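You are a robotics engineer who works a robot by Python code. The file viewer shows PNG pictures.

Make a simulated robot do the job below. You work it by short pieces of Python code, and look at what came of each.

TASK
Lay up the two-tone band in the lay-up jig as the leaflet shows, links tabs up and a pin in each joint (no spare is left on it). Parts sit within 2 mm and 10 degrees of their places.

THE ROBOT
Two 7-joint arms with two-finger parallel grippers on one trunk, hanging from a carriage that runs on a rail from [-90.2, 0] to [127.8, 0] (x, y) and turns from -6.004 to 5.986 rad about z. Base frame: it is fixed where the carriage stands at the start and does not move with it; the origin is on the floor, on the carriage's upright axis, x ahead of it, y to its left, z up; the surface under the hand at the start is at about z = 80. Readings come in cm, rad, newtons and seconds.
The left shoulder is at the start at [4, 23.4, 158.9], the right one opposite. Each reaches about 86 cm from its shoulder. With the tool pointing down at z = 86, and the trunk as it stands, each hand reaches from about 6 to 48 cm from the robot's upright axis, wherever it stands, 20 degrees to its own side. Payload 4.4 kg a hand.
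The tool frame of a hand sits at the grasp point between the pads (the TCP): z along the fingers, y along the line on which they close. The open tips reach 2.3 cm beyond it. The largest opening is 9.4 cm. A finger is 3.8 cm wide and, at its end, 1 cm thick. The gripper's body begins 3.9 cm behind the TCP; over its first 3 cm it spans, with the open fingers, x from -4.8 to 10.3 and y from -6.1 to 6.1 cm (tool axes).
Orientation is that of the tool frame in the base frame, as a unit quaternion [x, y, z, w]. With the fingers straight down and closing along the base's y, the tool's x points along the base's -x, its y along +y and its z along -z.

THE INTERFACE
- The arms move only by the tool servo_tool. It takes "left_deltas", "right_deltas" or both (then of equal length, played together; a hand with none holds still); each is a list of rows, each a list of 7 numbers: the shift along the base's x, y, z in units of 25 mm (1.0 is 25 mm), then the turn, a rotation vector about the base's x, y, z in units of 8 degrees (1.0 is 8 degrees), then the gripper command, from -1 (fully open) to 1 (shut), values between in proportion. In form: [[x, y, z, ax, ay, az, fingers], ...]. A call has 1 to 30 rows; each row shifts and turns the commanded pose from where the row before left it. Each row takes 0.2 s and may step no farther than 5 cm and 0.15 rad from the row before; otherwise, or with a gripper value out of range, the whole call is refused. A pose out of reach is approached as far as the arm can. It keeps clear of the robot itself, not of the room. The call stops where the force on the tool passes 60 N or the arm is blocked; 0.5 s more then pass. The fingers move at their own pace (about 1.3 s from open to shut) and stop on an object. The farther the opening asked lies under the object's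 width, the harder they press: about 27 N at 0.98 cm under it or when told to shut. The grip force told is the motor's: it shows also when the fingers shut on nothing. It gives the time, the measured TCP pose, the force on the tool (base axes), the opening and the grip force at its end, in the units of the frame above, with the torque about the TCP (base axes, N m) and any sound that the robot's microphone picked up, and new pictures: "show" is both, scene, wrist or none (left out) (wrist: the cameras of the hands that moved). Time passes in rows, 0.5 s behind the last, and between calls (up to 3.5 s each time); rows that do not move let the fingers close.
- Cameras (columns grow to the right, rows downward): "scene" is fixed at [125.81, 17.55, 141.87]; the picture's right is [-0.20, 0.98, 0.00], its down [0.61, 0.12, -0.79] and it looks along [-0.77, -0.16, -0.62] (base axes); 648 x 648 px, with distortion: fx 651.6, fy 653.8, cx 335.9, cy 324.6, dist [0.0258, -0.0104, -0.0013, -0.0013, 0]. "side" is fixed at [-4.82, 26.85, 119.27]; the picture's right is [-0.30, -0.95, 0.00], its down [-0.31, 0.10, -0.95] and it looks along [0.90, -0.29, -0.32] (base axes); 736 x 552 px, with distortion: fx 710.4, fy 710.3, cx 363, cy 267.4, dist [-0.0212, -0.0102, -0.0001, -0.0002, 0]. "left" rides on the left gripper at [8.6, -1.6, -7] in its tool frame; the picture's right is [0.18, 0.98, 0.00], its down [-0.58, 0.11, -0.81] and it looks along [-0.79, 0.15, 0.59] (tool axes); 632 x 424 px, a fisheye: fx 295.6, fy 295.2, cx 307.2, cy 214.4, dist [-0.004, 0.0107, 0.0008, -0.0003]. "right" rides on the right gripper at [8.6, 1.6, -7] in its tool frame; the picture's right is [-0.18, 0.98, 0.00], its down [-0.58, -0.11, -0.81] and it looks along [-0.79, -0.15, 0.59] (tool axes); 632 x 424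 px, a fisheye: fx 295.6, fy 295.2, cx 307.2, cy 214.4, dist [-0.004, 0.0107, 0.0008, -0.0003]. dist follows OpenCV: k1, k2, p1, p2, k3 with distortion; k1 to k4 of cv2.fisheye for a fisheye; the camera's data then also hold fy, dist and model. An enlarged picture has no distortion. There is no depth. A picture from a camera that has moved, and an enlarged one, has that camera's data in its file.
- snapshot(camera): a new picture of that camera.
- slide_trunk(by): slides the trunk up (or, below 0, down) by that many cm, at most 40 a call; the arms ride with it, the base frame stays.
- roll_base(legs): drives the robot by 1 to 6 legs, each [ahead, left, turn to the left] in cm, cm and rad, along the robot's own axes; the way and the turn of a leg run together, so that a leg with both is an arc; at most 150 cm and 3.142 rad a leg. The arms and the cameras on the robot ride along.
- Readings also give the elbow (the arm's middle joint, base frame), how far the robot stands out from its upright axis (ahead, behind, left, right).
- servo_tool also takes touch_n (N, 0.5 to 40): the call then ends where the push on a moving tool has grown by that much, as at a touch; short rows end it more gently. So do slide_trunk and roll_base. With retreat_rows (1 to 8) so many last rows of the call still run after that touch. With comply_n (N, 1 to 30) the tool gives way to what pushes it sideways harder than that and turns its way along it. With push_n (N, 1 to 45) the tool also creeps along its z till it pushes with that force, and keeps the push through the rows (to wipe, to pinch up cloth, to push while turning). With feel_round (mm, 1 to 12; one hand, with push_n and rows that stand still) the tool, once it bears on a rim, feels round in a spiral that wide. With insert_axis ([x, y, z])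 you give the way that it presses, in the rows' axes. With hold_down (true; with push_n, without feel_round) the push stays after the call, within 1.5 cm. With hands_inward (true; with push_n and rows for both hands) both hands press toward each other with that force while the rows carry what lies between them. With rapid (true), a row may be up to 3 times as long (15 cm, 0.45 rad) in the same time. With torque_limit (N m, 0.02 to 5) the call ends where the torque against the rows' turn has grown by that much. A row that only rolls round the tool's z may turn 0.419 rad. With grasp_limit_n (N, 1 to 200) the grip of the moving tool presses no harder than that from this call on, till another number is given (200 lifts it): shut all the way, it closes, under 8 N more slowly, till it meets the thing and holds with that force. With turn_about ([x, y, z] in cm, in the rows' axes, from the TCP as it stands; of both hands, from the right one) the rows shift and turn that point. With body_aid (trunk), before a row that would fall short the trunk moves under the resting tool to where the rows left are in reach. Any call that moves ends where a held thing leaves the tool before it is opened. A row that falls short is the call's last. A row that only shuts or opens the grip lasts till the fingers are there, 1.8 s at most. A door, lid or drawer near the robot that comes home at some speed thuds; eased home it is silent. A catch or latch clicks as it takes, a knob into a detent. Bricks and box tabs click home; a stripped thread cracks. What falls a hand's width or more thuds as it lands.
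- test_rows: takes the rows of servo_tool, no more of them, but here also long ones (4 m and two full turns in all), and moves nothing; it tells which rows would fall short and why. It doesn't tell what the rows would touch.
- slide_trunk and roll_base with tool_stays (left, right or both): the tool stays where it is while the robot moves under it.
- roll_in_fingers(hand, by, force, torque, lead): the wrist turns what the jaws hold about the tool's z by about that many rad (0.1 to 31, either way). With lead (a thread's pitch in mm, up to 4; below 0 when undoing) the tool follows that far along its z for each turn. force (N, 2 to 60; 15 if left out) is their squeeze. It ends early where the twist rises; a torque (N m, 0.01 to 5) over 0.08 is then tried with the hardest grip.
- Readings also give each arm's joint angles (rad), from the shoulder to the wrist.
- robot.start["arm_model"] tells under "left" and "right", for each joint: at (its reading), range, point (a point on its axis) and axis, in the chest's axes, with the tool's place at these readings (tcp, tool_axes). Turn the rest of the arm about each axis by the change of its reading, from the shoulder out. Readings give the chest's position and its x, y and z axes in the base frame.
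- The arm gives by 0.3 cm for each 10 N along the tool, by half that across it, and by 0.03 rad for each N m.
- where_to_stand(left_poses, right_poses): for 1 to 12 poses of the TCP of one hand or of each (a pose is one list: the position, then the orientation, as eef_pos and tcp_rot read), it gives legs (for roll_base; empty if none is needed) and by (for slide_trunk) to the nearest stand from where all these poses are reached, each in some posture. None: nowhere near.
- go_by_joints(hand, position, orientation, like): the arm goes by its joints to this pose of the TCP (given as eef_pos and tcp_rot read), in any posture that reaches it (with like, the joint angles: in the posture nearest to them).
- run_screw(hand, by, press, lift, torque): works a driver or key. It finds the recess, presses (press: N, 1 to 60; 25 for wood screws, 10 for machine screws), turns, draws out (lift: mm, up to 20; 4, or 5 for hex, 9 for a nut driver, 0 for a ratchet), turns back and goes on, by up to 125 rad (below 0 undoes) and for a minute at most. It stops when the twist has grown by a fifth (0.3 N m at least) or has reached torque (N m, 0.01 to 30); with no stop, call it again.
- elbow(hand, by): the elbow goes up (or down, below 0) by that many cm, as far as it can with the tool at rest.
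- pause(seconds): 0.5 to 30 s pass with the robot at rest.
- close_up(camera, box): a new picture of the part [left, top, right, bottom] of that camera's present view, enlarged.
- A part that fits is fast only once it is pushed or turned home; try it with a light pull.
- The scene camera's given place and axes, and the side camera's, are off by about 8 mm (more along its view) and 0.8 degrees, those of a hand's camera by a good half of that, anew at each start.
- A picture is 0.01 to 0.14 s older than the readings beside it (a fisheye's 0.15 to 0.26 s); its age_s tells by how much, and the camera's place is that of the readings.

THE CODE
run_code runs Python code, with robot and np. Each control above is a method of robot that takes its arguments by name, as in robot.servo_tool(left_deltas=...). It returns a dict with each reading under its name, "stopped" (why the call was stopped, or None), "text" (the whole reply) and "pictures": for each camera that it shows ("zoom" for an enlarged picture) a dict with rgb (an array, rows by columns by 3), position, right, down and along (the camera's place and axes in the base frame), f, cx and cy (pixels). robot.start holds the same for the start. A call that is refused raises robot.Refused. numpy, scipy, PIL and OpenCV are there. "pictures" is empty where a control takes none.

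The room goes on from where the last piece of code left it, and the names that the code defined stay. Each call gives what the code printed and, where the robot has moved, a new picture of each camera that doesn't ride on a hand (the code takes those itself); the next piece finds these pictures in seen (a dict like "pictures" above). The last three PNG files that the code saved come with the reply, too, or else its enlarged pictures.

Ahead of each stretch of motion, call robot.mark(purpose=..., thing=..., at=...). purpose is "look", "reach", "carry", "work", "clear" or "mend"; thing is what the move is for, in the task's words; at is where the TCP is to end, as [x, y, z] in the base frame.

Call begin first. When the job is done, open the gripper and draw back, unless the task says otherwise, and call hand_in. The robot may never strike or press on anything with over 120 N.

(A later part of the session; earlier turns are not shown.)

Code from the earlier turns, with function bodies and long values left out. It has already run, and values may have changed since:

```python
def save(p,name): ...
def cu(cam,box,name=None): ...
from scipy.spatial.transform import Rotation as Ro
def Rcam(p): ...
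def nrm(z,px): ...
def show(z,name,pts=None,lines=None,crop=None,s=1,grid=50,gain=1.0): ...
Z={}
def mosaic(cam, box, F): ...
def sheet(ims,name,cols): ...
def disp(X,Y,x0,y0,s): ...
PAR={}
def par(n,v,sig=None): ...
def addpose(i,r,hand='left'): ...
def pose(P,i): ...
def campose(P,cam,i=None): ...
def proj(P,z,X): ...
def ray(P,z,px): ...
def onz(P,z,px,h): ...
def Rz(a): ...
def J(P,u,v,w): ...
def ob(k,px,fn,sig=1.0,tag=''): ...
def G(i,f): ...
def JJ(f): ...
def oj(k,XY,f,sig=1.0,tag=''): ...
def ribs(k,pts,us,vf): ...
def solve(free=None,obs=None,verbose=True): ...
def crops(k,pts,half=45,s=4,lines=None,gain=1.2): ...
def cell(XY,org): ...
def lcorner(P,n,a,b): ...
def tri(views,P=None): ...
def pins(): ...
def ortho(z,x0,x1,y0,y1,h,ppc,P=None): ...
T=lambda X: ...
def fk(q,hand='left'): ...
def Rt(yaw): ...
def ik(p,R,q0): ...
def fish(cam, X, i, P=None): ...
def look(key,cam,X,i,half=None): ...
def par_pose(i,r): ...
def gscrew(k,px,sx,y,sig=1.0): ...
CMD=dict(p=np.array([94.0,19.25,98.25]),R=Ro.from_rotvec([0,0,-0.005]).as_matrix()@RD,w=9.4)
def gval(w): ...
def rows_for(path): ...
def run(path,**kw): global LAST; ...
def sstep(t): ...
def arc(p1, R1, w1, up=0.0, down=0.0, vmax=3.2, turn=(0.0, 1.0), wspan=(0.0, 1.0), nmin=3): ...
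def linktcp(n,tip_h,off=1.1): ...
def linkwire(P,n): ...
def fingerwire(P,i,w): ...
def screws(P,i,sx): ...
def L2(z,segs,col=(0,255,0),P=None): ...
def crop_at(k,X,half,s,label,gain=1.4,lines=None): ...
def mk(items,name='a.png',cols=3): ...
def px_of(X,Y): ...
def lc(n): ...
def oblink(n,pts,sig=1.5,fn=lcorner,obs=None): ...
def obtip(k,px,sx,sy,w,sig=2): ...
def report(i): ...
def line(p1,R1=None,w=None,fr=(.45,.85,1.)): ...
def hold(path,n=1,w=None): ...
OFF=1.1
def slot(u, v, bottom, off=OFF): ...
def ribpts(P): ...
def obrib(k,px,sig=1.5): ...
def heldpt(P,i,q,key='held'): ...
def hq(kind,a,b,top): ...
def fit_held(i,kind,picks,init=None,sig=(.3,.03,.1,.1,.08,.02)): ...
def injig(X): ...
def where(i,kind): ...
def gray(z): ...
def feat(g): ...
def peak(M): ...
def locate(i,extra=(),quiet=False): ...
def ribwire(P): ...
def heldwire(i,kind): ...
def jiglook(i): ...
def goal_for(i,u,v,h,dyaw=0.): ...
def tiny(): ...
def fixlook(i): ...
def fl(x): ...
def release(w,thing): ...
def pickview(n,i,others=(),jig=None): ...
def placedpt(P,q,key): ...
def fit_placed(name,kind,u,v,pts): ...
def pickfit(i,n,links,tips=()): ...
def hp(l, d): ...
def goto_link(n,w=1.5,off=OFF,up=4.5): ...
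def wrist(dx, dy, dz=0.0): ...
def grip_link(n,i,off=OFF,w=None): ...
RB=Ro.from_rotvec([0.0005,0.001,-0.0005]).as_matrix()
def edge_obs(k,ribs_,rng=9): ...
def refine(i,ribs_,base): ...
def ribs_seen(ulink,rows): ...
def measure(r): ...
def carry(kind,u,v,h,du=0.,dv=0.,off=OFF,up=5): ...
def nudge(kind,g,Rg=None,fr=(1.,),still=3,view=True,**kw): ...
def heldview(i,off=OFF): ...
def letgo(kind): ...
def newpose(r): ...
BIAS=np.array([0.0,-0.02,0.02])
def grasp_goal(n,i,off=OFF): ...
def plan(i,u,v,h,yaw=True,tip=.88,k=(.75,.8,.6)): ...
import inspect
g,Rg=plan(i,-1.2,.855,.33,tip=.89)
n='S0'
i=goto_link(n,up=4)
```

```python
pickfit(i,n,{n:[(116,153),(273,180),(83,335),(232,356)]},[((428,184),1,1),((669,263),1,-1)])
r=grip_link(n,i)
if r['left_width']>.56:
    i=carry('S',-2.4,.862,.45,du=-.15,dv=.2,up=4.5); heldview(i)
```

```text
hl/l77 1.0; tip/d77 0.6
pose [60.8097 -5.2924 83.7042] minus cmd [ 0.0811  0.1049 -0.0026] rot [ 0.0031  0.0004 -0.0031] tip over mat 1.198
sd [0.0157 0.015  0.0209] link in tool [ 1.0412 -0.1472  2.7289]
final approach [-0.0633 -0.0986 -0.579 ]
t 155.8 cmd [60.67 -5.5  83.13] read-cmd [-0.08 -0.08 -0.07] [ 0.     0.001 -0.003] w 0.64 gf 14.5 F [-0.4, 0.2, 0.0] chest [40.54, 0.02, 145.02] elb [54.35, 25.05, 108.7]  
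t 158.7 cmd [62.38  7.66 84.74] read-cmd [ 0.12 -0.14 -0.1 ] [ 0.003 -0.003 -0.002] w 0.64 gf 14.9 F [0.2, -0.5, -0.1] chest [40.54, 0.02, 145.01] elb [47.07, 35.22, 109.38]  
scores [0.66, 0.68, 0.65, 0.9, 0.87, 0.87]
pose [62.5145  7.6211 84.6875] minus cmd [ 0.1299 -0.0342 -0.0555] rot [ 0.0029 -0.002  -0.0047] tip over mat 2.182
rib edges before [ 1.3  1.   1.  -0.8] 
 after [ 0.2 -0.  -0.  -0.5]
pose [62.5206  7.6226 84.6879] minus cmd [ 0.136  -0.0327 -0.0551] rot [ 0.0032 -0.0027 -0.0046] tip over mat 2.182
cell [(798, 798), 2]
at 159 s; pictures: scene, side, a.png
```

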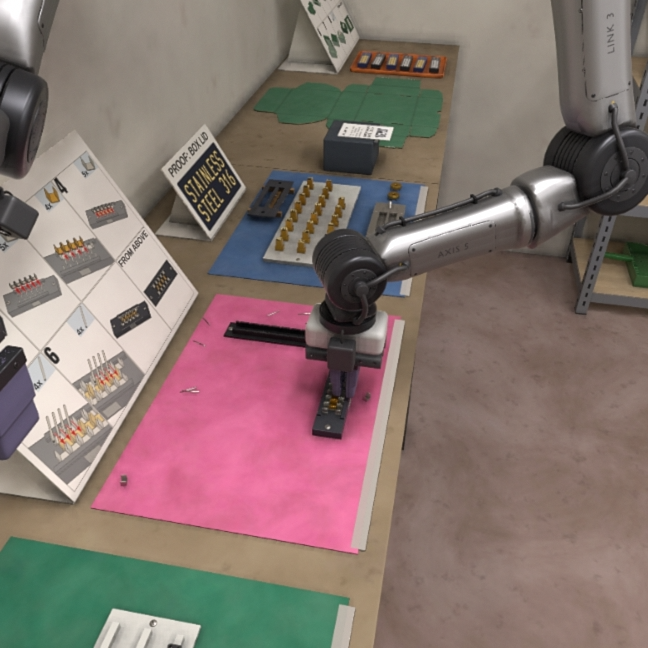

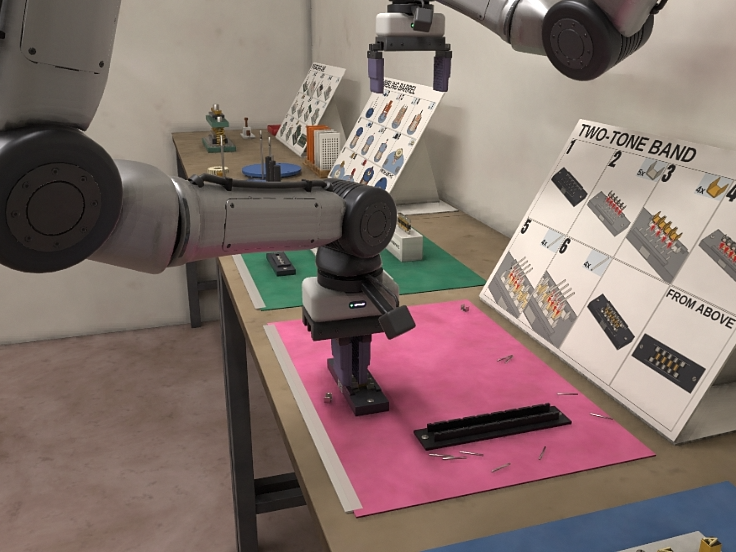

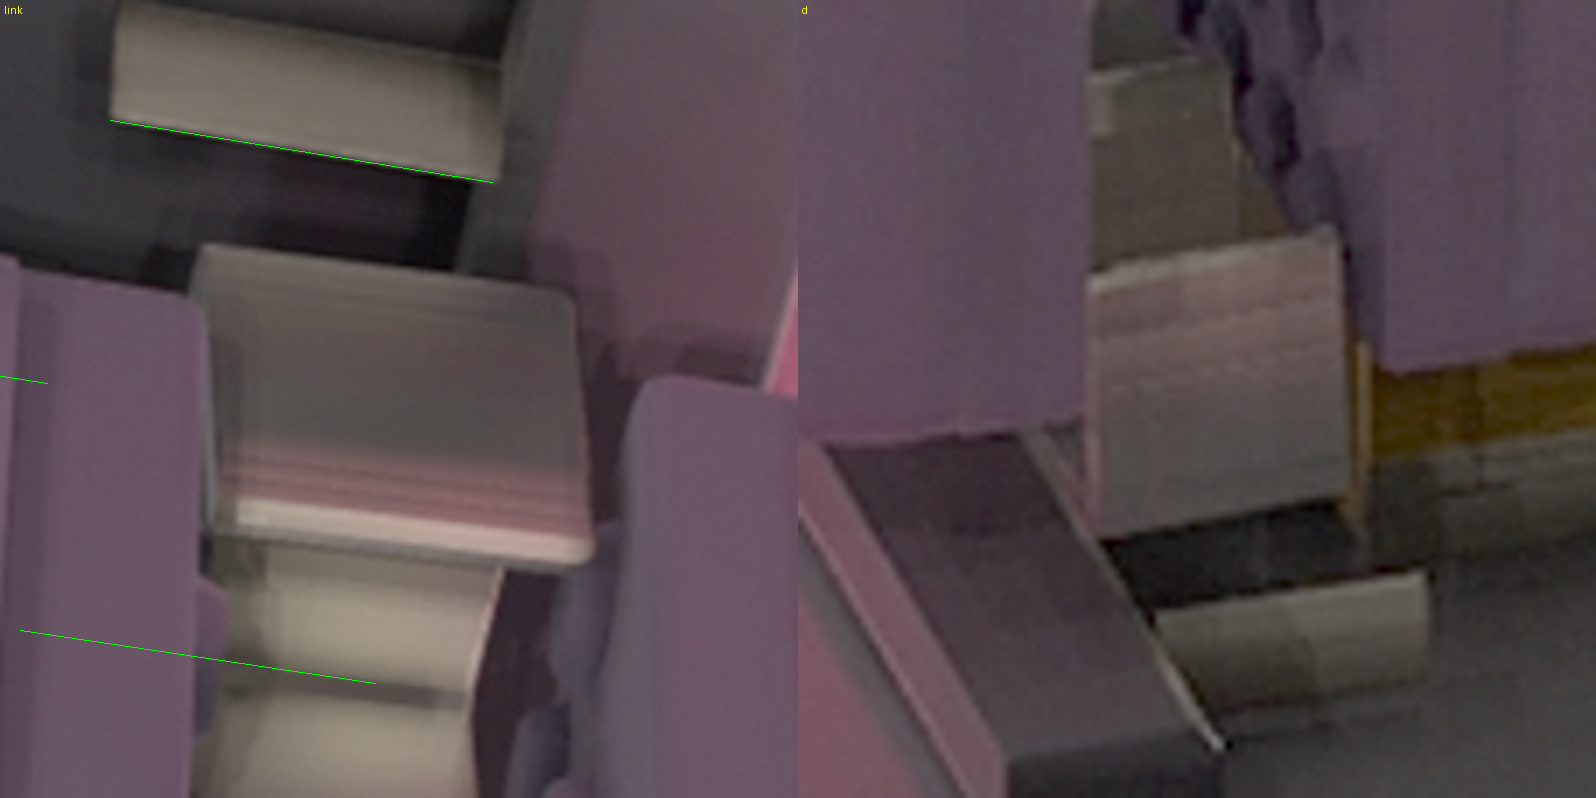

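```python
fit_held(i,'S',hp([(212,528),(593,567),(203,242),(572,291)],[(1337,228),(1087,282),(1351,496),(1097,543)])); g,Rg=plan(i,-2.4,.858,.33,tip=.89)
```

```text
held/l78 0.7; held/d78 0.5
held [-1.1623 -0.0272 -2.7822 -0.0452  0.0158  0.0152] [0.009  0.0076 0.0103 0.0071 0.0106 0.0112]
floor centre in jig [-2.4661  1.0343  0.5093] top [-2.4569  1.0671  1.2795] tip h 0.996 rot deg [-2.4344  0.6968  0.6142]
move [ 0.0976 -0.1829 -0.1275] dyaw 0.0 h 0.40781798313653705
at 159 s; pictures: none, as the robot has not moved
```

```python
i=nudge('S',g,Rg,still=5)
```

```text
t 160.0 cmd [62.48  7.47 84.62] read-cmd [ 0.13 -0.22 -0.16] [ 0.003 -0.005 -0.002] w 0.64 gf 14.5 F [0.4, 0.2, -0.2] chest [40.54, 0.02, 145.08] elb [47.36, 35.02, 109.66]  
scores [0.71, 0.67, 0.71, 0.84, 0.82, 0.78]
pose [62.6673  7.4295 84.539 ] minus cmd [ 0.1852 -0.043  -0.0764] rot [ 0.0026 -0.0033 -0.0045] tip over mat 2.033
rib edges before [ 1.7  1.7  1.7 -1. ] 
 after [ 0.1  0.1  0.1 -0.7]
pose [62.6771  7.4316 84.5398] minus cmd [ 0.195  -0.0409 -0.0756] rot [ 0.003  -0.0045 -0.0044] tip over mat 2.034
floor centre in jig [-2.3046  0.8427  0.3592] top [-2.2968  0.8756  1.1294] tip h 0.848 rot deg [-2.4424  0.5958  0.6262]
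at 160 s; pictures: scene, side, a.png
```

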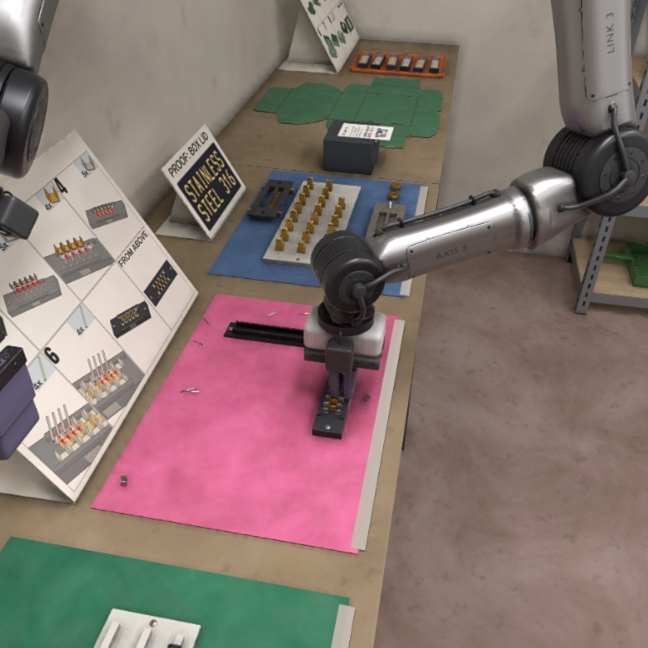

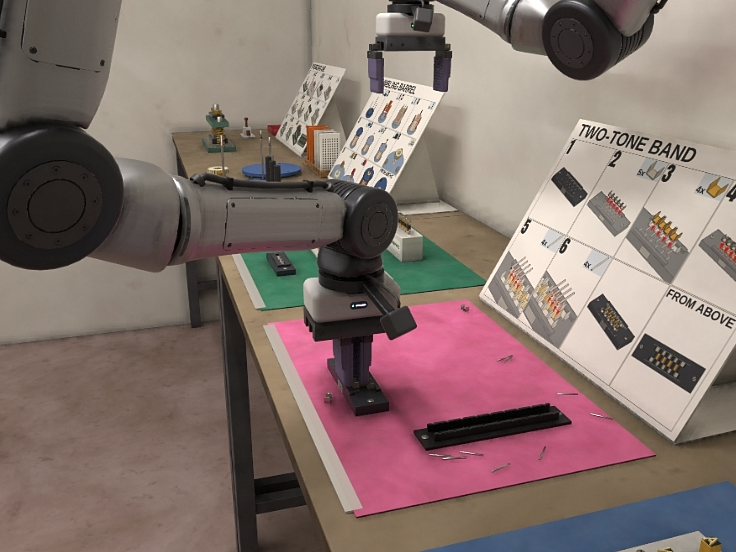

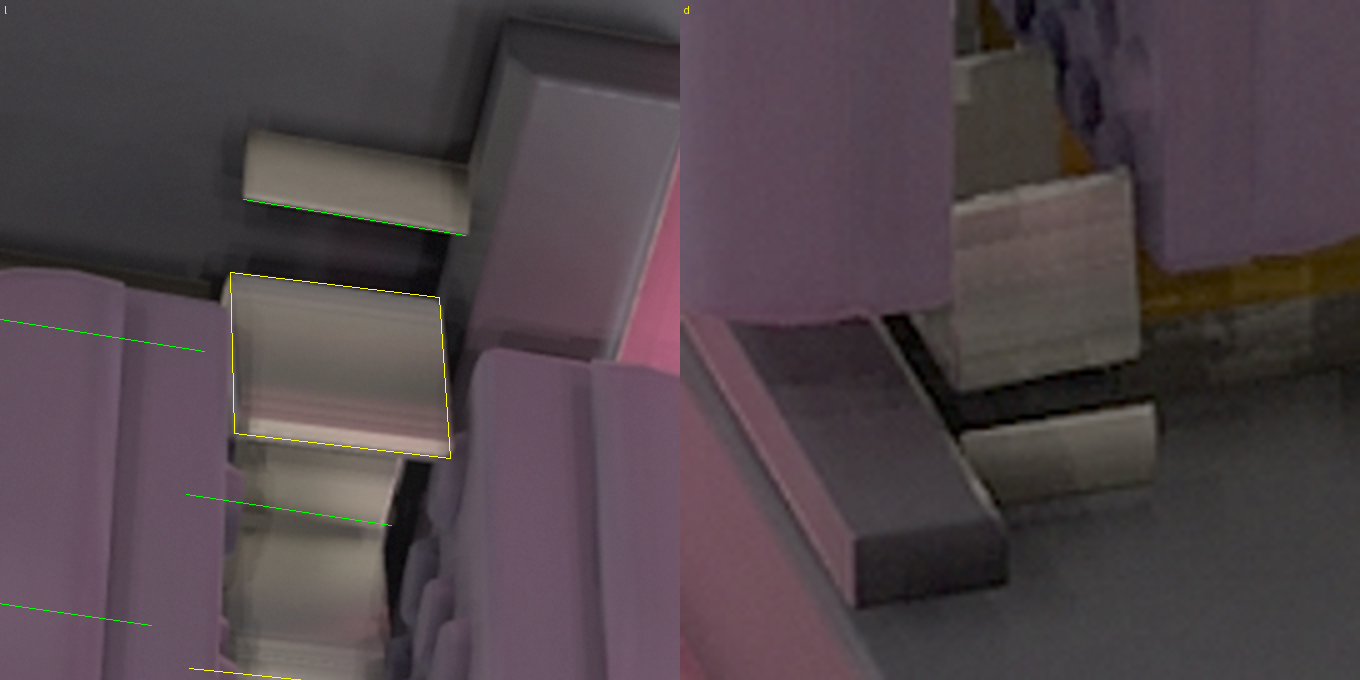

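```python
i=nudge('S',CMD['p']+np.array([-.085,0,.02]),Rz(-.014)@CMD['R'],still=4,view=False)
```

```text
t 161.1 cmd [62.4   7.47 84.64] read-cmd [ 0.2  -0.1   0.04] [ 0.002 -0.005  0.002] w 0.64 gf 14.2 F [-0.1, 0.3, 0.7] chest [40.54, 0.02, 145.08] elb [47.36, 35.02, 109.66]  
scores [0.62, 0.61, 0.68, 0.83, 0.81, 0.84]
pose [62.5388  7.4138 84.6318] minus cmd [ 0.1417 -0.0587 -0.0036] rot [ 0.0027 -0.003   0.0007] tip over mat 2.126
rib edges before [-0.3 -0.5 -0.5 -1. ] 
 after [ 0.2 -0.1 -0.1 -0.5]
pose [62.5363  7.4157 84.6314] minus cmd [ 0.1392 -0.0568 -0.0041] rot [ 0.003  -0.0028  0.0006] tip over mat 2.126
floor centre in jig [-2.4502  0.8372  0.4527] top [-2.4408  0.87    1.2229] tip h 0.939 rot deg [-2.4364  0.7041  0.1125]
at 161 s; pictures: scene, side, a.png
```

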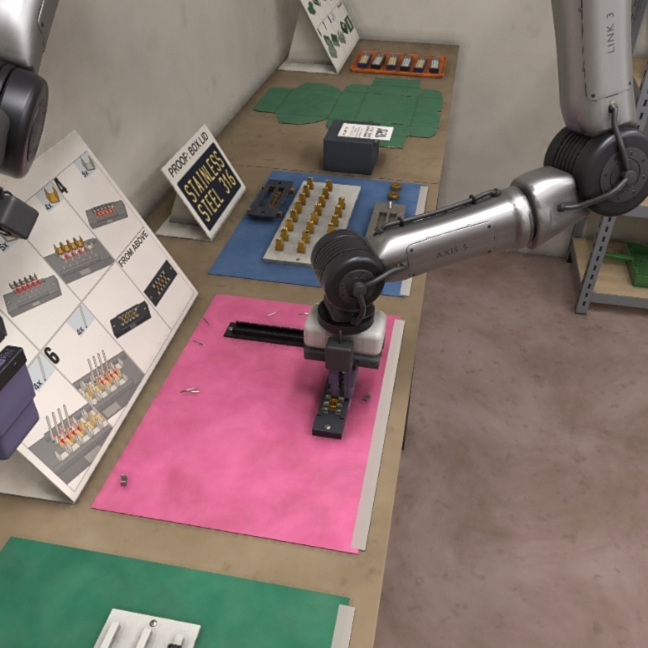

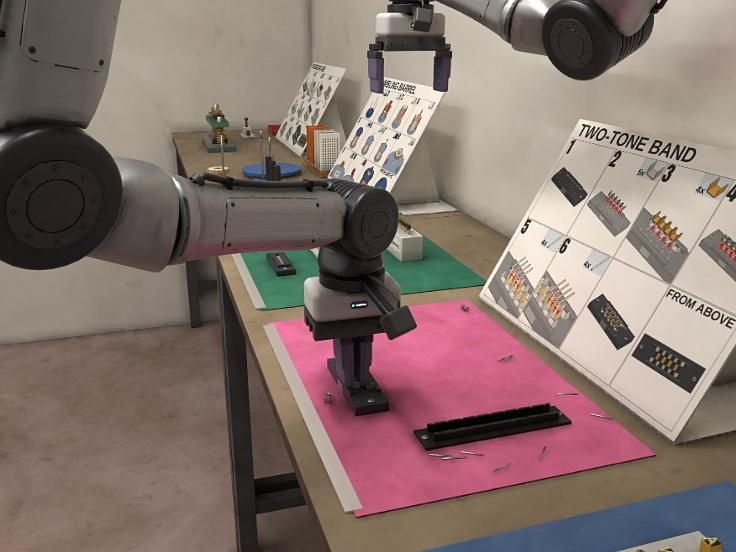

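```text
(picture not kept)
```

```python
p,R=pose(PAR,i); X=p+R@np.array([OFF+.5,0,2.45])
sheet([crop_at('l%d'%i,X,170,2,'l',1.4,lines=L2(Z['l%d'%i],ribwire(PAR))+L2(Z['l%d'%i],heldwire(i,'S'),(255,255,0)))[0],crop_at('d%d'%i,X,68,5,'d',1.6)[0]],'a.png',2)
print({k:v for k,v in PAR.items() if not k.startswith('dp_') and not k[0] in 'SG'})
print(PAR['Sd'],PAR['Gd'])
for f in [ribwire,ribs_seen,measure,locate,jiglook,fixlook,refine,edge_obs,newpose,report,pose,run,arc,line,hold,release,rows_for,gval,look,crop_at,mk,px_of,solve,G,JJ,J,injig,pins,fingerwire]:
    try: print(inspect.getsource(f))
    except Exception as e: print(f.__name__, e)
```

```text
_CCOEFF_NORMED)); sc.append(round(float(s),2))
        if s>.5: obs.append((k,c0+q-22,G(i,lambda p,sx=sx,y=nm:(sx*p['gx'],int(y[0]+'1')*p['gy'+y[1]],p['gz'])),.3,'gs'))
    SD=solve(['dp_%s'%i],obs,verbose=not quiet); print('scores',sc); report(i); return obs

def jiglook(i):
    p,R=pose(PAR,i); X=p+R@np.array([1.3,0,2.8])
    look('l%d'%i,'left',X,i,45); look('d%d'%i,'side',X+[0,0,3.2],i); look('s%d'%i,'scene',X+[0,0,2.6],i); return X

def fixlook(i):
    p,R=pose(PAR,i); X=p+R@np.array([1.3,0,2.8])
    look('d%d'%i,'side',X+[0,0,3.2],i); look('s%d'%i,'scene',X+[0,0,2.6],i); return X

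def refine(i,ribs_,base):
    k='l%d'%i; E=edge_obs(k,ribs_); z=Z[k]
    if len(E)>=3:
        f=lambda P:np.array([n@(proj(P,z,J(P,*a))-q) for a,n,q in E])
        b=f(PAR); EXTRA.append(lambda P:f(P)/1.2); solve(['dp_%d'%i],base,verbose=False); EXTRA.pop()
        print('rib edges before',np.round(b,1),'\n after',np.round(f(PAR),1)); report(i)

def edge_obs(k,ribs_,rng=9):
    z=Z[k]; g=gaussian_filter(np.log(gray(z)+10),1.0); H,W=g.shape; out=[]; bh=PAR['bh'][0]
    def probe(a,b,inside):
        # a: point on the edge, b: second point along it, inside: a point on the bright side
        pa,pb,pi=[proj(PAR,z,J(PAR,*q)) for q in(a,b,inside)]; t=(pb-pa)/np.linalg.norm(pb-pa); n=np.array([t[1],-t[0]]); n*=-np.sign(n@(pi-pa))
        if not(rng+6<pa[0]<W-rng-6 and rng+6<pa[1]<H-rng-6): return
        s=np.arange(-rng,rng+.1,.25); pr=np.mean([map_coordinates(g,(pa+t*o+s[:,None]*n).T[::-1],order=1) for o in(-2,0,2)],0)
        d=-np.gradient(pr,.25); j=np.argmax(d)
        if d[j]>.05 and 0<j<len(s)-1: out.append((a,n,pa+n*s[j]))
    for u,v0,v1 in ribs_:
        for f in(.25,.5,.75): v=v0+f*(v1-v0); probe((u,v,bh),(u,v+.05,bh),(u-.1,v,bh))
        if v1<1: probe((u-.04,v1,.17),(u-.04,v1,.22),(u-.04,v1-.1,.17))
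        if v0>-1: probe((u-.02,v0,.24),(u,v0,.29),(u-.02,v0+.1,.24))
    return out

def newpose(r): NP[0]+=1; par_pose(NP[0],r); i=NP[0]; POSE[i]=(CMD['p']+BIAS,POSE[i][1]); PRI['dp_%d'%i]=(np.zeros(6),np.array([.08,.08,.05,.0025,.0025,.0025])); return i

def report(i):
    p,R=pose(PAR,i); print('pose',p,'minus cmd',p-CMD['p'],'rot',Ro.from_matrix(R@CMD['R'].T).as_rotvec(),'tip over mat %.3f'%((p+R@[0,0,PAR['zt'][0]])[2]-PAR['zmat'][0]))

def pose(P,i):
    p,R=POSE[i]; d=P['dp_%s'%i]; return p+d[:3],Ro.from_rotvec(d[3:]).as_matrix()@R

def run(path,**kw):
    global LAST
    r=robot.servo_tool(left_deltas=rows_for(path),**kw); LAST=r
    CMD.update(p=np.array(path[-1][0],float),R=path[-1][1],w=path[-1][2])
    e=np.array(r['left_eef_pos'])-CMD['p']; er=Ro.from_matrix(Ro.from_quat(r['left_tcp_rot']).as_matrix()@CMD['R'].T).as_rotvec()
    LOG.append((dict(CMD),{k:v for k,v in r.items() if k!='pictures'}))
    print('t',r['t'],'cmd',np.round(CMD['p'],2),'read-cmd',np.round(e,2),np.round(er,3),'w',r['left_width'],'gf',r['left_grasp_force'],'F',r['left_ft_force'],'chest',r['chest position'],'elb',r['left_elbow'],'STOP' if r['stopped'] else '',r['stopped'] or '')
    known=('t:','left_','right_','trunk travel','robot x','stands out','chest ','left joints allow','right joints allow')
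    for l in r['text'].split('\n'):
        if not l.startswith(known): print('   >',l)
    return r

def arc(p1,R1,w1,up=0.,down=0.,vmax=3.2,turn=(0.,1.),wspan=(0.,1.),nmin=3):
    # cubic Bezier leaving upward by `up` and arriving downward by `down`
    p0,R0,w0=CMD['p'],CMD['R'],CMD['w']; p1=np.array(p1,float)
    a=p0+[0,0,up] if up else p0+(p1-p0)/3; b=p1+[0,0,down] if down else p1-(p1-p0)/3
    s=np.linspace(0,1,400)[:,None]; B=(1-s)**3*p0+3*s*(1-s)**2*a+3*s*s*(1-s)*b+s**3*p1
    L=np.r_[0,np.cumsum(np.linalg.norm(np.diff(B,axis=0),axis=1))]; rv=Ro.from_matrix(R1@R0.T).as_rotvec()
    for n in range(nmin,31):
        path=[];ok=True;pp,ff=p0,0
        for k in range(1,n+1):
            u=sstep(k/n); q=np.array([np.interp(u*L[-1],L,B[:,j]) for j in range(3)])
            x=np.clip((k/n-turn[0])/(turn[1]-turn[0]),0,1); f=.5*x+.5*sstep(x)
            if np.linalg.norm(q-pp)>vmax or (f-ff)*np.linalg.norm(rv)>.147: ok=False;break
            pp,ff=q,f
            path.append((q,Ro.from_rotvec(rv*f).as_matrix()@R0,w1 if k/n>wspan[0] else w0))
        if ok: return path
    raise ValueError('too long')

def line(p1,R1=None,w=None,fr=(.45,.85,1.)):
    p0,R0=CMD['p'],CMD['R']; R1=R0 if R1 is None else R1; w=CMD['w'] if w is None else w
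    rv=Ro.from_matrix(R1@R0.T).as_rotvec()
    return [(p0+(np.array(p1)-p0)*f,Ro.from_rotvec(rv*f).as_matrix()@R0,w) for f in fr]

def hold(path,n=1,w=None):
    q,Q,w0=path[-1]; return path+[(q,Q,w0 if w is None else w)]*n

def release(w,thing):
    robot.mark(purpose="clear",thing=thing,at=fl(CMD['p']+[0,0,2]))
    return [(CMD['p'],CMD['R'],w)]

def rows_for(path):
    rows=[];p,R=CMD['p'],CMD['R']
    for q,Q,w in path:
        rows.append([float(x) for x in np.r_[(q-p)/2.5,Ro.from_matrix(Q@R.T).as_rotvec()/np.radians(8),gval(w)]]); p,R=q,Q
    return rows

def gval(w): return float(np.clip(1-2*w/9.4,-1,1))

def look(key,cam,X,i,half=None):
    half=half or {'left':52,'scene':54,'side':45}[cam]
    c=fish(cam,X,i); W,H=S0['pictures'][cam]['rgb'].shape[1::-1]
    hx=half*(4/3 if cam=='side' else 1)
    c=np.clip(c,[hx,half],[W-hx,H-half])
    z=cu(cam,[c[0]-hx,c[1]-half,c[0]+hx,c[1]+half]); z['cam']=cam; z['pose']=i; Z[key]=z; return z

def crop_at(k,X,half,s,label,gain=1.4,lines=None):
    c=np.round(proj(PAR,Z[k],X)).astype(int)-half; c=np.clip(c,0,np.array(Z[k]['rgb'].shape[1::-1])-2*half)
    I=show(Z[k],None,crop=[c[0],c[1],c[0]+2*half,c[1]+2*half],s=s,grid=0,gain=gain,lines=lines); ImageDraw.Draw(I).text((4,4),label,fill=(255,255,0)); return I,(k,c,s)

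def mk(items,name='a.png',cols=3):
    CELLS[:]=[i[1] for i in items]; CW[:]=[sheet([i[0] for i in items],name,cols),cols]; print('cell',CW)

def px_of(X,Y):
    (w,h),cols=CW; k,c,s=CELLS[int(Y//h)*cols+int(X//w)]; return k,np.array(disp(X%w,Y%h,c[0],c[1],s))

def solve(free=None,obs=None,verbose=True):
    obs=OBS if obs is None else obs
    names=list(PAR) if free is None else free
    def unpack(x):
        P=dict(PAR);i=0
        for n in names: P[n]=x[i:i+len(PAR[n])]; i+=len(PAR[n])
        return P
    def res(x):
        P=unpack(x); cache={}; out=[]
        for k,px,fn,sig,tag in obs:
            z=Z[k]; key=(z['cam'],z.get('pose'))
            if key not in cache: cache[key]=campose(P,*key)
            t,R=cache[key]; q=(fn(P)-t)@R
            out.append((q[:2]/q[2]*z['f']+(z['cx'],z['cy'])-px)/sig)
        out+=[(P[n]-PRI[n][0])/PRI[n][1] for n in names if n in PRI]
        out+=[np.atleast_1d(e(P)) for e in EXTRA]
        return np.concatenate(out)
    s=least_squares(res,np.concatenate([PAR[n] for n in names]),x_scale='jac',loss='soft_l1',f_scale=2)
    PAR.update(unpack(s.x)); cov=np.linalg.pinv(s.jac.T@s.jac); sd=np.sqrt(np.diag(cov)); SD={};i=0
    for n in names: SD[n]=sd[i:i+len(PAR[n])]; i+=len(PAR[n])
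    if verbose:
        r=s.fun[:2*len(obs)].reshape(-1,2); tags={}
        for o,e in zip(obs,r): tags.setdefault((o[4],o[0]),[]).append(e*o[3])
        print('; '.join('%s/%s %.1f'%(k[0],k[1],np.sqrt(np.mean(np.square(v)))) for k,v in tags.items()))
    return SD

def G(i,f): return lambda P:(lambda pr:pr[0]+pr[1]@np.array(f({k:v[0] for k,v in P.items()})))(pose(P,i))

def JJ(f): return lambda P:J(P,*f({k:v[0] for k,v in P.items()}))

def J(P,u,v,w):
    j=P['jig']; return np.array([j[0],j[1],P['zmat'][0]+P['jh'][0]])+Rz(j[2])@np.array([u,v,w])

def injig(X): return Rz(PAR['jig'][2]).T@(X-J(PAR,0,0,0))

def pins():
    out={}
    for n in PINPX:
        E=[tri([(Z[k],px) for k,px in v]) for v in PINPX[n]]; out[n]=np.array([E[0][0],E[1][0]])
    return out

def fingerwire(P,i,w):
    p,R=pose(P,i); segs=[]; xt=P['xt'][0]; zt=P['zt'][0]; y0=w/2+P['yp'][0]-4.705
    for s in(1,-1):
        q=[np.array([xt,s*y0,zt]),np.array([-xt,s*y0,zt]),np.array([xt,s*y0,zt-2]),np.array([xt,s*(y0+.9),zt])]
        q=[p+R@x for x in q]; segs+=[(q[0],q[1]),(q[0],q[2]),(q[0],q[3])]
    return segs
at 161 s; pictures: a.png
```

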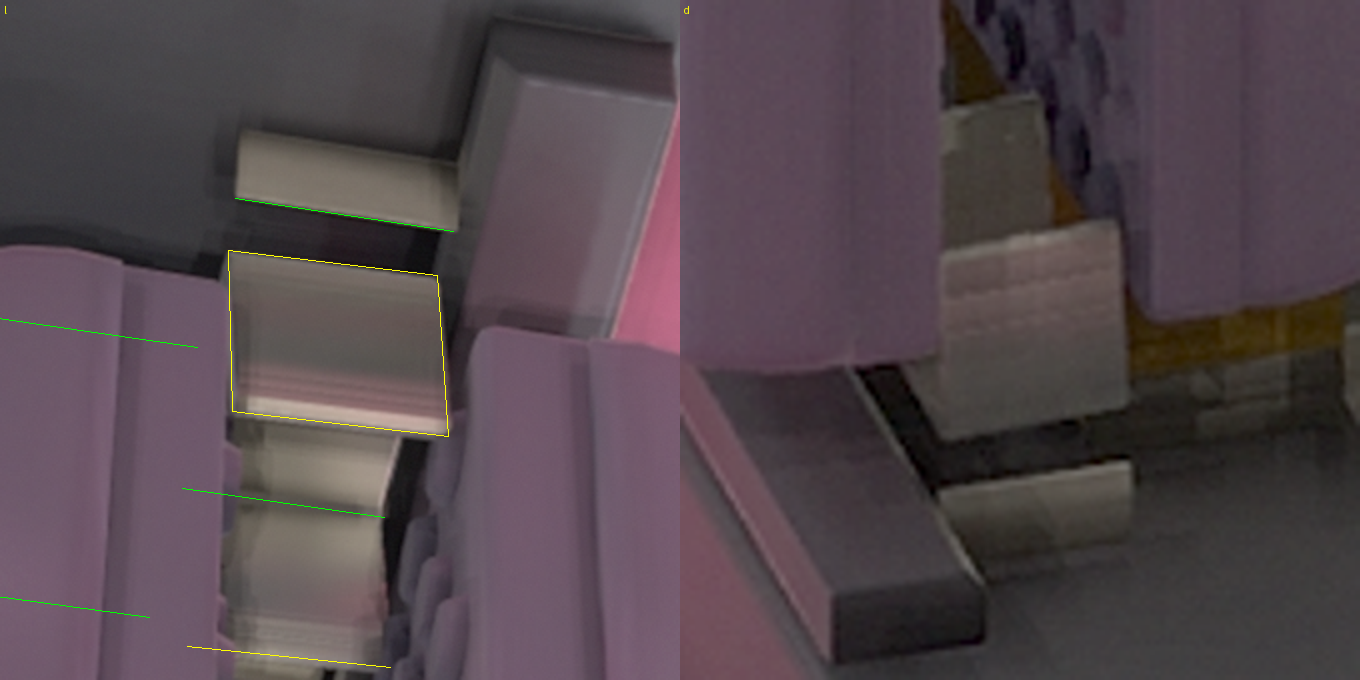

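```python
i,X=letgo('S')
```

```text
t 161.9 cmd [62.4   7.47 84.64] read-cmd [ 0.2  -0.1   0.04] [ 0.002 -0.005  0.002] w 1.22 gf 0.1 F [-0.1, -0.4, -0.2] chest [40.54, 0.02, 145.08] elb [47.36, 35.02, 109.66]  
scores [0.62, 0.59, 0.69, 0.85, 0.83, 0.86]
pose [62.5377  7.4141 84.6297] minus cmd [ 0.1405 -0.0584 -0.0058] rot [ 0.0025 -0.0029  0.0011] tip over mat 2.124
at 162 s; pictures: scene, side, a.png
```

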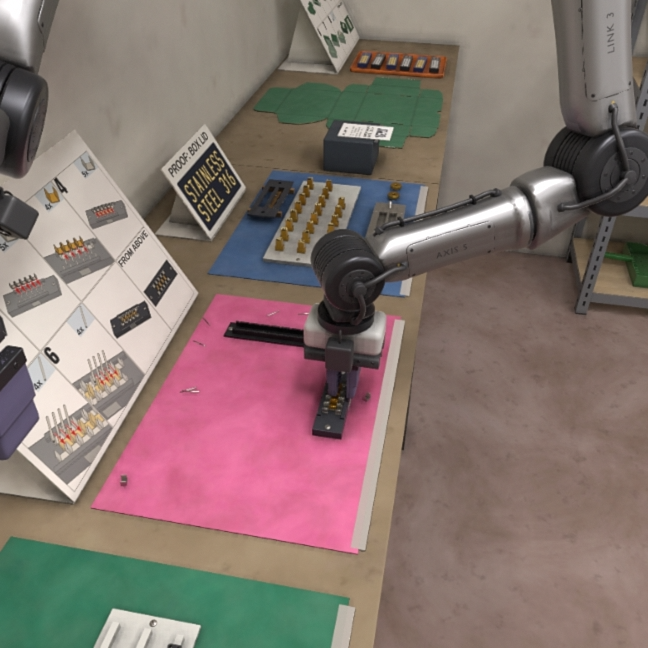

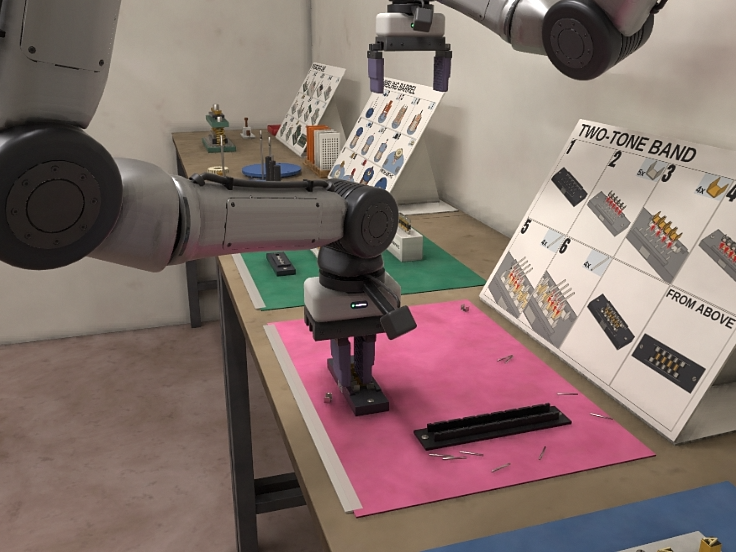

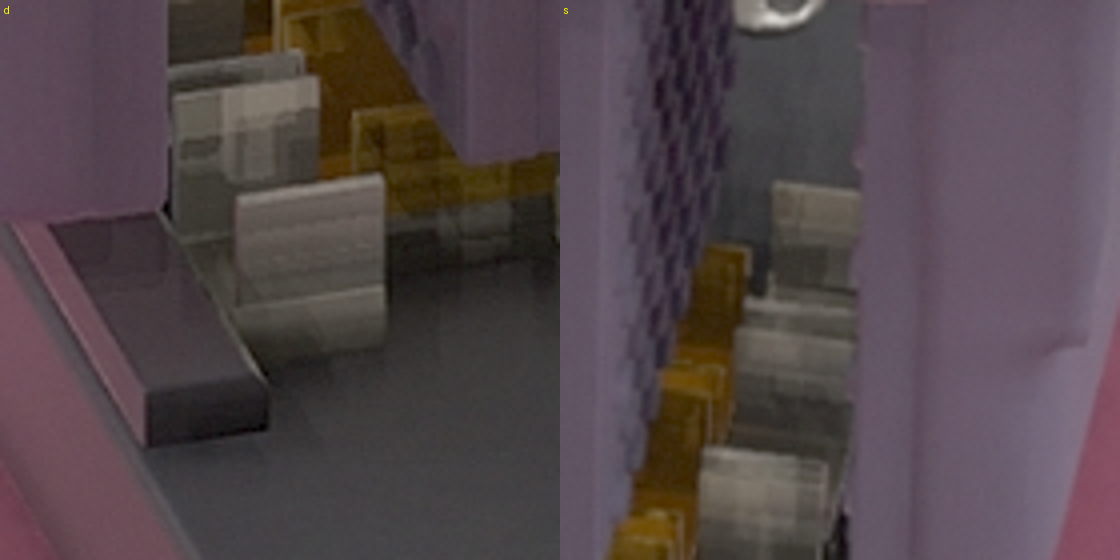

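```python
from PIL import Image
a=cu('side',[490,225,610,345])['rgb']; b=cu('side',[575,280,725,410])['rgb']; c=cu('scene',[35,335,145,475])['rgb']
ims=[Image.fromarray(np.asarray(x).astype('uint8')) for x in(a,b,c)]
print([m.size for m in ims])
Wd=sum(m.size[0] for m in ims); S=Image.new('RGB',(Wd,max(m.size[1] for m in ims))); x=0
for m in ims: S.paste(m,(x,0)); x+=m.size[0]
S=S.resize((1700,int(S.size[1]*1700/Wd)),Image.LANCZOS); S.save('a.png')
PIN=pins()
for n,e in PIN.items(): print(n,np.round(e,3).tolist(),'len %.3f'%np.linalg.norm(e[1]-e[0]),'dir %.1f'%np.degrees(np.arctan2(*(e[1]-e[0])[1::-1])))
print({k:np.round(v,3).tolist() for k,v in PAR.items() if not k.startswith('dp_') and not (k[0] in 'SG' and k[1:].isdigit())})
```

```text
[(736, 550), (736, 550), (648, 648)]
P0 [[49.137, -17.231, 80.287], [50.744, -15.555, 80.273]] len 2.322 dir 46.2
P1 [[54.859, -16.723, 80.271], [55.65, -14.522, 80.28]] len 2.339 dir 70.2
P2 [[46.694, -7.677, 80.285], [45.05, -6.062, 80.286]] len 2.306 dir 135.5
P3 [[45.237, -3.016, 80.269], [44.612, -0.774, 80.286]] len 2.328 dir 105.6
P4 [[47.257, -1.248, 80.28], [48.452, 0.735, 80.294]] len 2.316 dir 58.9
P5 [[47.365, 0.484, 80.276], [47.86, 2.76, 80.289]] len 2.330 dir 77.7
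P6 [[47.969, 1.587, 80.268], [48.869, 3.727, 80.288]] len 2.321 dir 67.2
P7 [[65.769, -14.504, 80.279], [64.377, -12.646, 80.288]] len 2.321 dir 126.8
P8 [[65.6, -14.248, 80.466], [65.132, -11.989, 80.287]] len 2.313 dir 101.7
{'scene': [-0.151, 0.08, 0.498, 0.013, 0.02, -0.003], 'side': [-0.277, -0.152, -0.707, -0.003, -0.004, -0.001], 'left': [0.345, -0.247, -0.53, 0.001, 0.002, -0.006], 'jig': [63.834, 6.573, -0.0], 'zmat': [80.206], 'jh': [1.186], 'jL': [5.942], 'jv0': [-1.86], 'jv1': [1.866], 'su': [5.291], 'sw': [0.068], 'rL': [3.589], 'rvi': [1.226], 'rvo': [1.789], 'rh': [0.292], 'rc': [0.07], 'pitch': [1.2], 'bh': [0.299], 'bvi': [0.51], 'bvm': [0.478], 'bvo': [1.218], 'gx': [2.634], 'gy1': [2.155], 'gy2': [3.928], 'gz': [-4.803], 'xt': [1.856], 'yp': [4.782], 'zt': [2.3], 'sv': [-0.002], 'm0': [42.371, -17.315], 'm1': [42.381, 13.038], 'm2': [85.265, -17.333], 'm3': [85.262, 13.034], 'k0': [51.356, 3.178, 80.669], 'k1': [49.702, 3.726, 80.544], 'k2': [52.956, 3.751, 80.555], 'k3': [49.719, -12.556, 80.541], 'k4': [53.003, -12.555, 80.543], 'Sd': [0.982, 0.672, 0.771], 'Gd': [0.99, 0.953, 0.775], 'held': [-1.162, -0.027, -2.782, -0.045, 0.016, 0.015], 'pl_x': [-1.222, -1.041, 0.177, -0.511, 0.022, -0.017]}
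at 162 s; pictures: a.png
```

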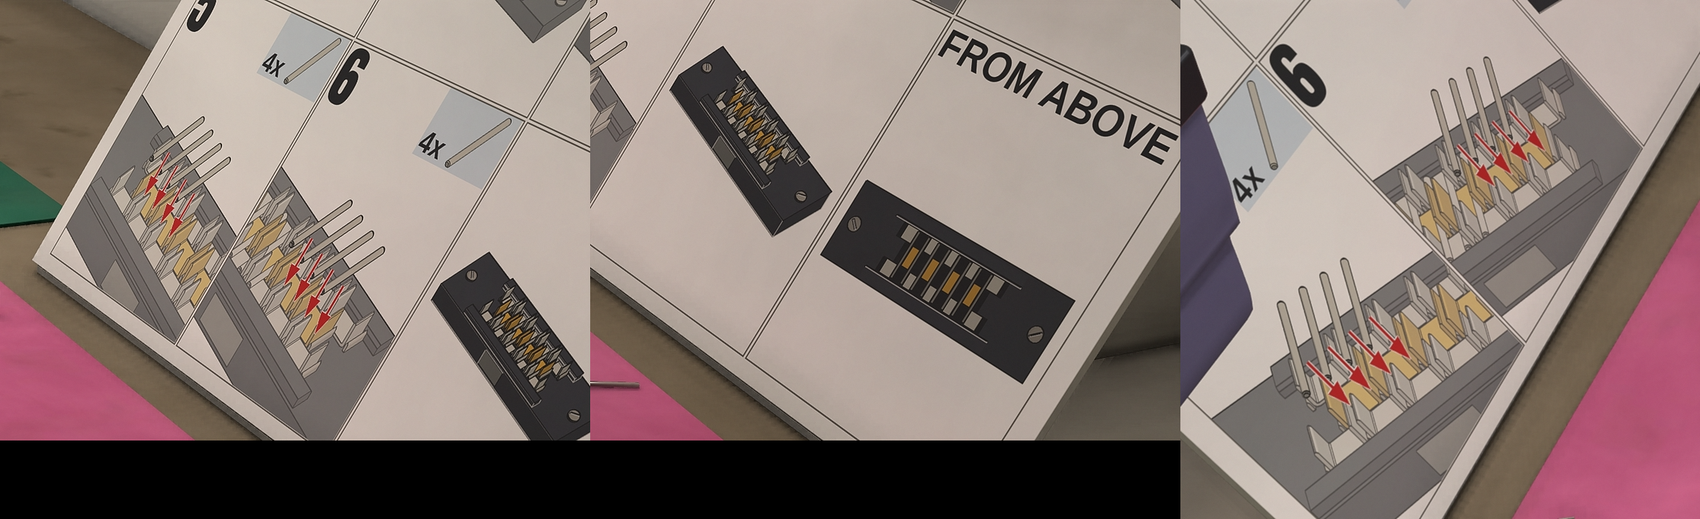

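```python
def pinframe(n):
    e=PIN[n]; d=e[1]-e[0]; a=np.arctan2(d[1],d[0]); return e.mean(0),a
def pintcp(n,tip,off):
    c,a=pinframe(n); R=Rt(a-np.pi); p=np.r_[c[:2]-off*np.array([np.cos(a),np.sin(a)]),PAR['zmat'][0]+2.3+tip]; return p,R
def pinslot(u,v,tip,off):
    R=Rt(-np.pi/2); return J(PAR,u,v-off,tip+2.3),R
for n in PIN:
    p,R=pintcp(n,0,1.7)
    try:
        t=robot.test_rows(left_deltas=rows_for(arc(p,R,.8,up=5,down=4)))
        print(n,np.round(p,2),t['text'][:400])
    except Exception as e: print(n,e)
print(LAST['text'])
```

```text
P0 [ 48.76 -17.62  82.51] left hand would fall short: row 18, 19, 20 (row 18: the arm would meet the robot's body; short by 1.0 cm and 0.087 rad; the last pose is in reach with the trunk moved by -10.0 cm; with body_aid the robot looks for a place from which the rows are in reach)
P1 [ 54.68 -17.22  82.51] left hand would fall short: row 15 (row 15: the arm would meet the robot's body; short by 0.9 cm and 0.07 rad; the last pose is in reach with the trunk moved by -5.0 cm; with body_aid the robot looks for a place from which the rows are in reach)
P2 [47.08 -8.06 82.51] every row is in reach
P3 [45.38 -3.53 82.51] every row is in reach
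P4 [46.98 -1.71 82.51] every row is in reach
P5 [47.25 -0.04 82.51] every row is in reach
P6 [47.76  1.09 82.51] every row is in reach
P7 [ 66.09 -14.94  82.51] every row is in reach
P8 [ 65.71 -14.78  82.51] every row is in reach
t: 161.9
left_eef_pos: [62.6, 7.37, 84.68]
left_tcp_rot: [0.006, 1.0, 0.001, 0.003]
left_ft_force: [-0.1, -0.4, -0.2]
left_mean force: [-0.14, 0.37, 0.14]
left_ft_torque: [-0.01, -0.01, 0.02]
left_width: 1.22
left_grasp_force: 0.1
left_joint angles: [0.033, 0.389, -1.1, 1.728, 0.202, -1.393, 1.084]
left_elbow: [47.36, 35.02, 109.66]
right_eef_pos: [100.45, -13.21, 111.9]
right_tcp_rot: [0.002, 1.0, 0.0, 0.0]
right_ft_force: [0.4, 0.4, -0.3]
right_mean force: [-0.01, -0.33, 0.14]
right_ft_torque: [-0.03, 0.0, -0.02]
right_width: 9.41
right_grasp_force: 0.1
right_joint angles: [0.738, 0.108, -0.49, 1.312, 0.426, -1.929, 0.471]
right_elbow: [71.62, -26.28, 119.29]
left joints allow a turn about the tool's z of: [5.236, -2.443]
trunk travel left (down, up): [-58.8, 18.2]
robot x, y, heading: [40.21, 0.0, -0.007]
stands out: [65.1, 9.4, 42.7, 33.4]
chest position: [40.54, 0.02, 145.08]
chest axes: [[1.0, -0.005, 0.0], [0.005, 1.0, 0.0], [0.0, 0.0, 1.0]]
at 162 s; pictures: scene, side
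```

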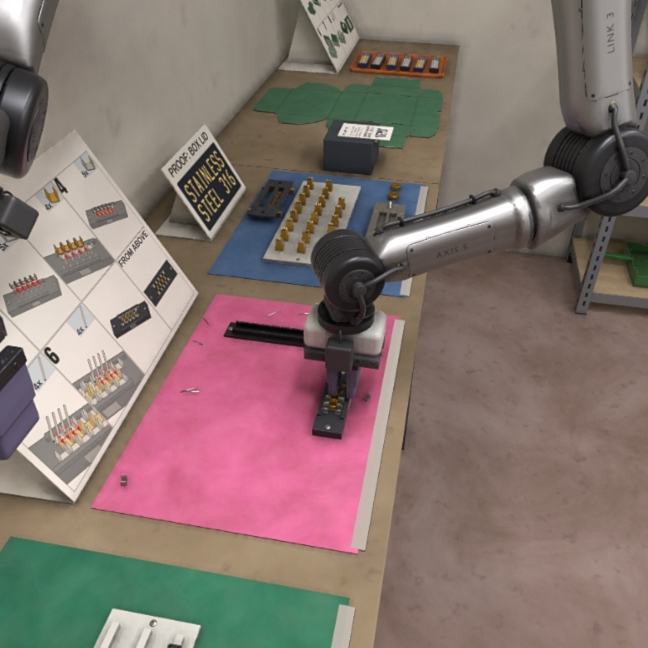

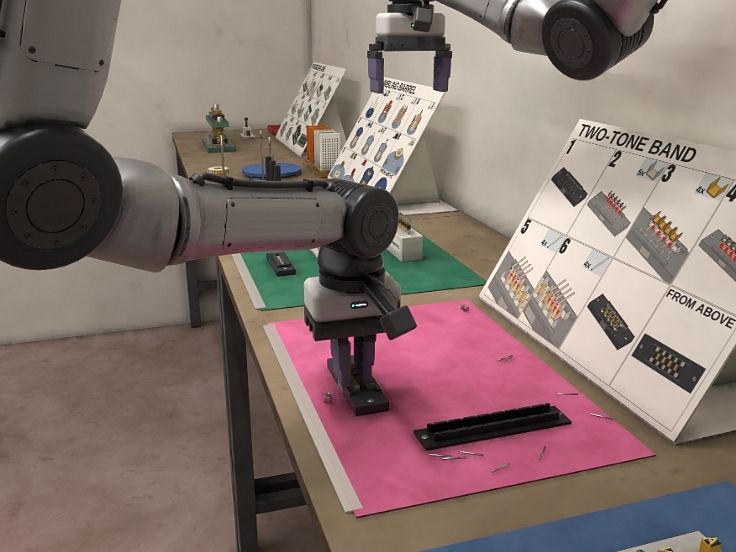

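```python
POFF=1.8
def goto_pin(n,off=POFF,w=.9,tip=.45,up=4,down=4,**kw):
    p,R=pintcp(n,tip,off)
    robot.mark(purpose="reach",thing="pin",at=fl(pintcp(n,0,off)[0]))
    r=run(hold(arc(p-BIAS,RB.T@R,w,up=up,down=down,turn=(.1,.85),wspan=(.3,1)),3),**kw); return newpose(r)
def pinwire(n): return [(PIN[n][0],PIN[n][1])]
def pinview(n,i,others=()):
    c=PIN[n].mean(0); look('l%d'%i,'left',c,i,60); look('d%d'%i,'side',c+[0,0,1],i); look('s%d'%i,'scene',c+[0,0,1],i)
    segs=sum([pinwire(m) for m in (n,)+tuple(others)],[]); fw=fingerwire(PAR,i,LAST['left_width'])
    it=[crop_at('l%d'%i,c,200,1.4,n,1.2,lines=L2(Z['l%d'%i],segs))]
    for k in'ds': it.append(crop_at(k+str(i),c+[0,0,.3],112,2.5,k,1.3,lines=L2(Z[k+str(i)],fw)))
    mk(it)
print(RB, Ro.from_matrix(RB).as_rotvec())
n='P2'; i=goto_pin(n); pinview(n,i)
```

```text
[[ 1.      0.0005  0.001 ]
 [-0.0005  1.     -0.0005]
 [-0.001   0.0005  1.    ]] [ 0.0005  0.001  -0.0005]
t 165.0 cmd [47.16 -8.11 82.94] read-cmd [ 0.18 -0.04  0.06] [ 0.003  0.002 -0.001] w 1.04 gf 0.0 F [-0.1, 0.0, 0.0] chest [40.54, 0.02, 145.04] elb [45.83, 23.31, 107.34]  
cell [(560, 560), 3]
at 165 s; pictures: scene, side, a.png
```

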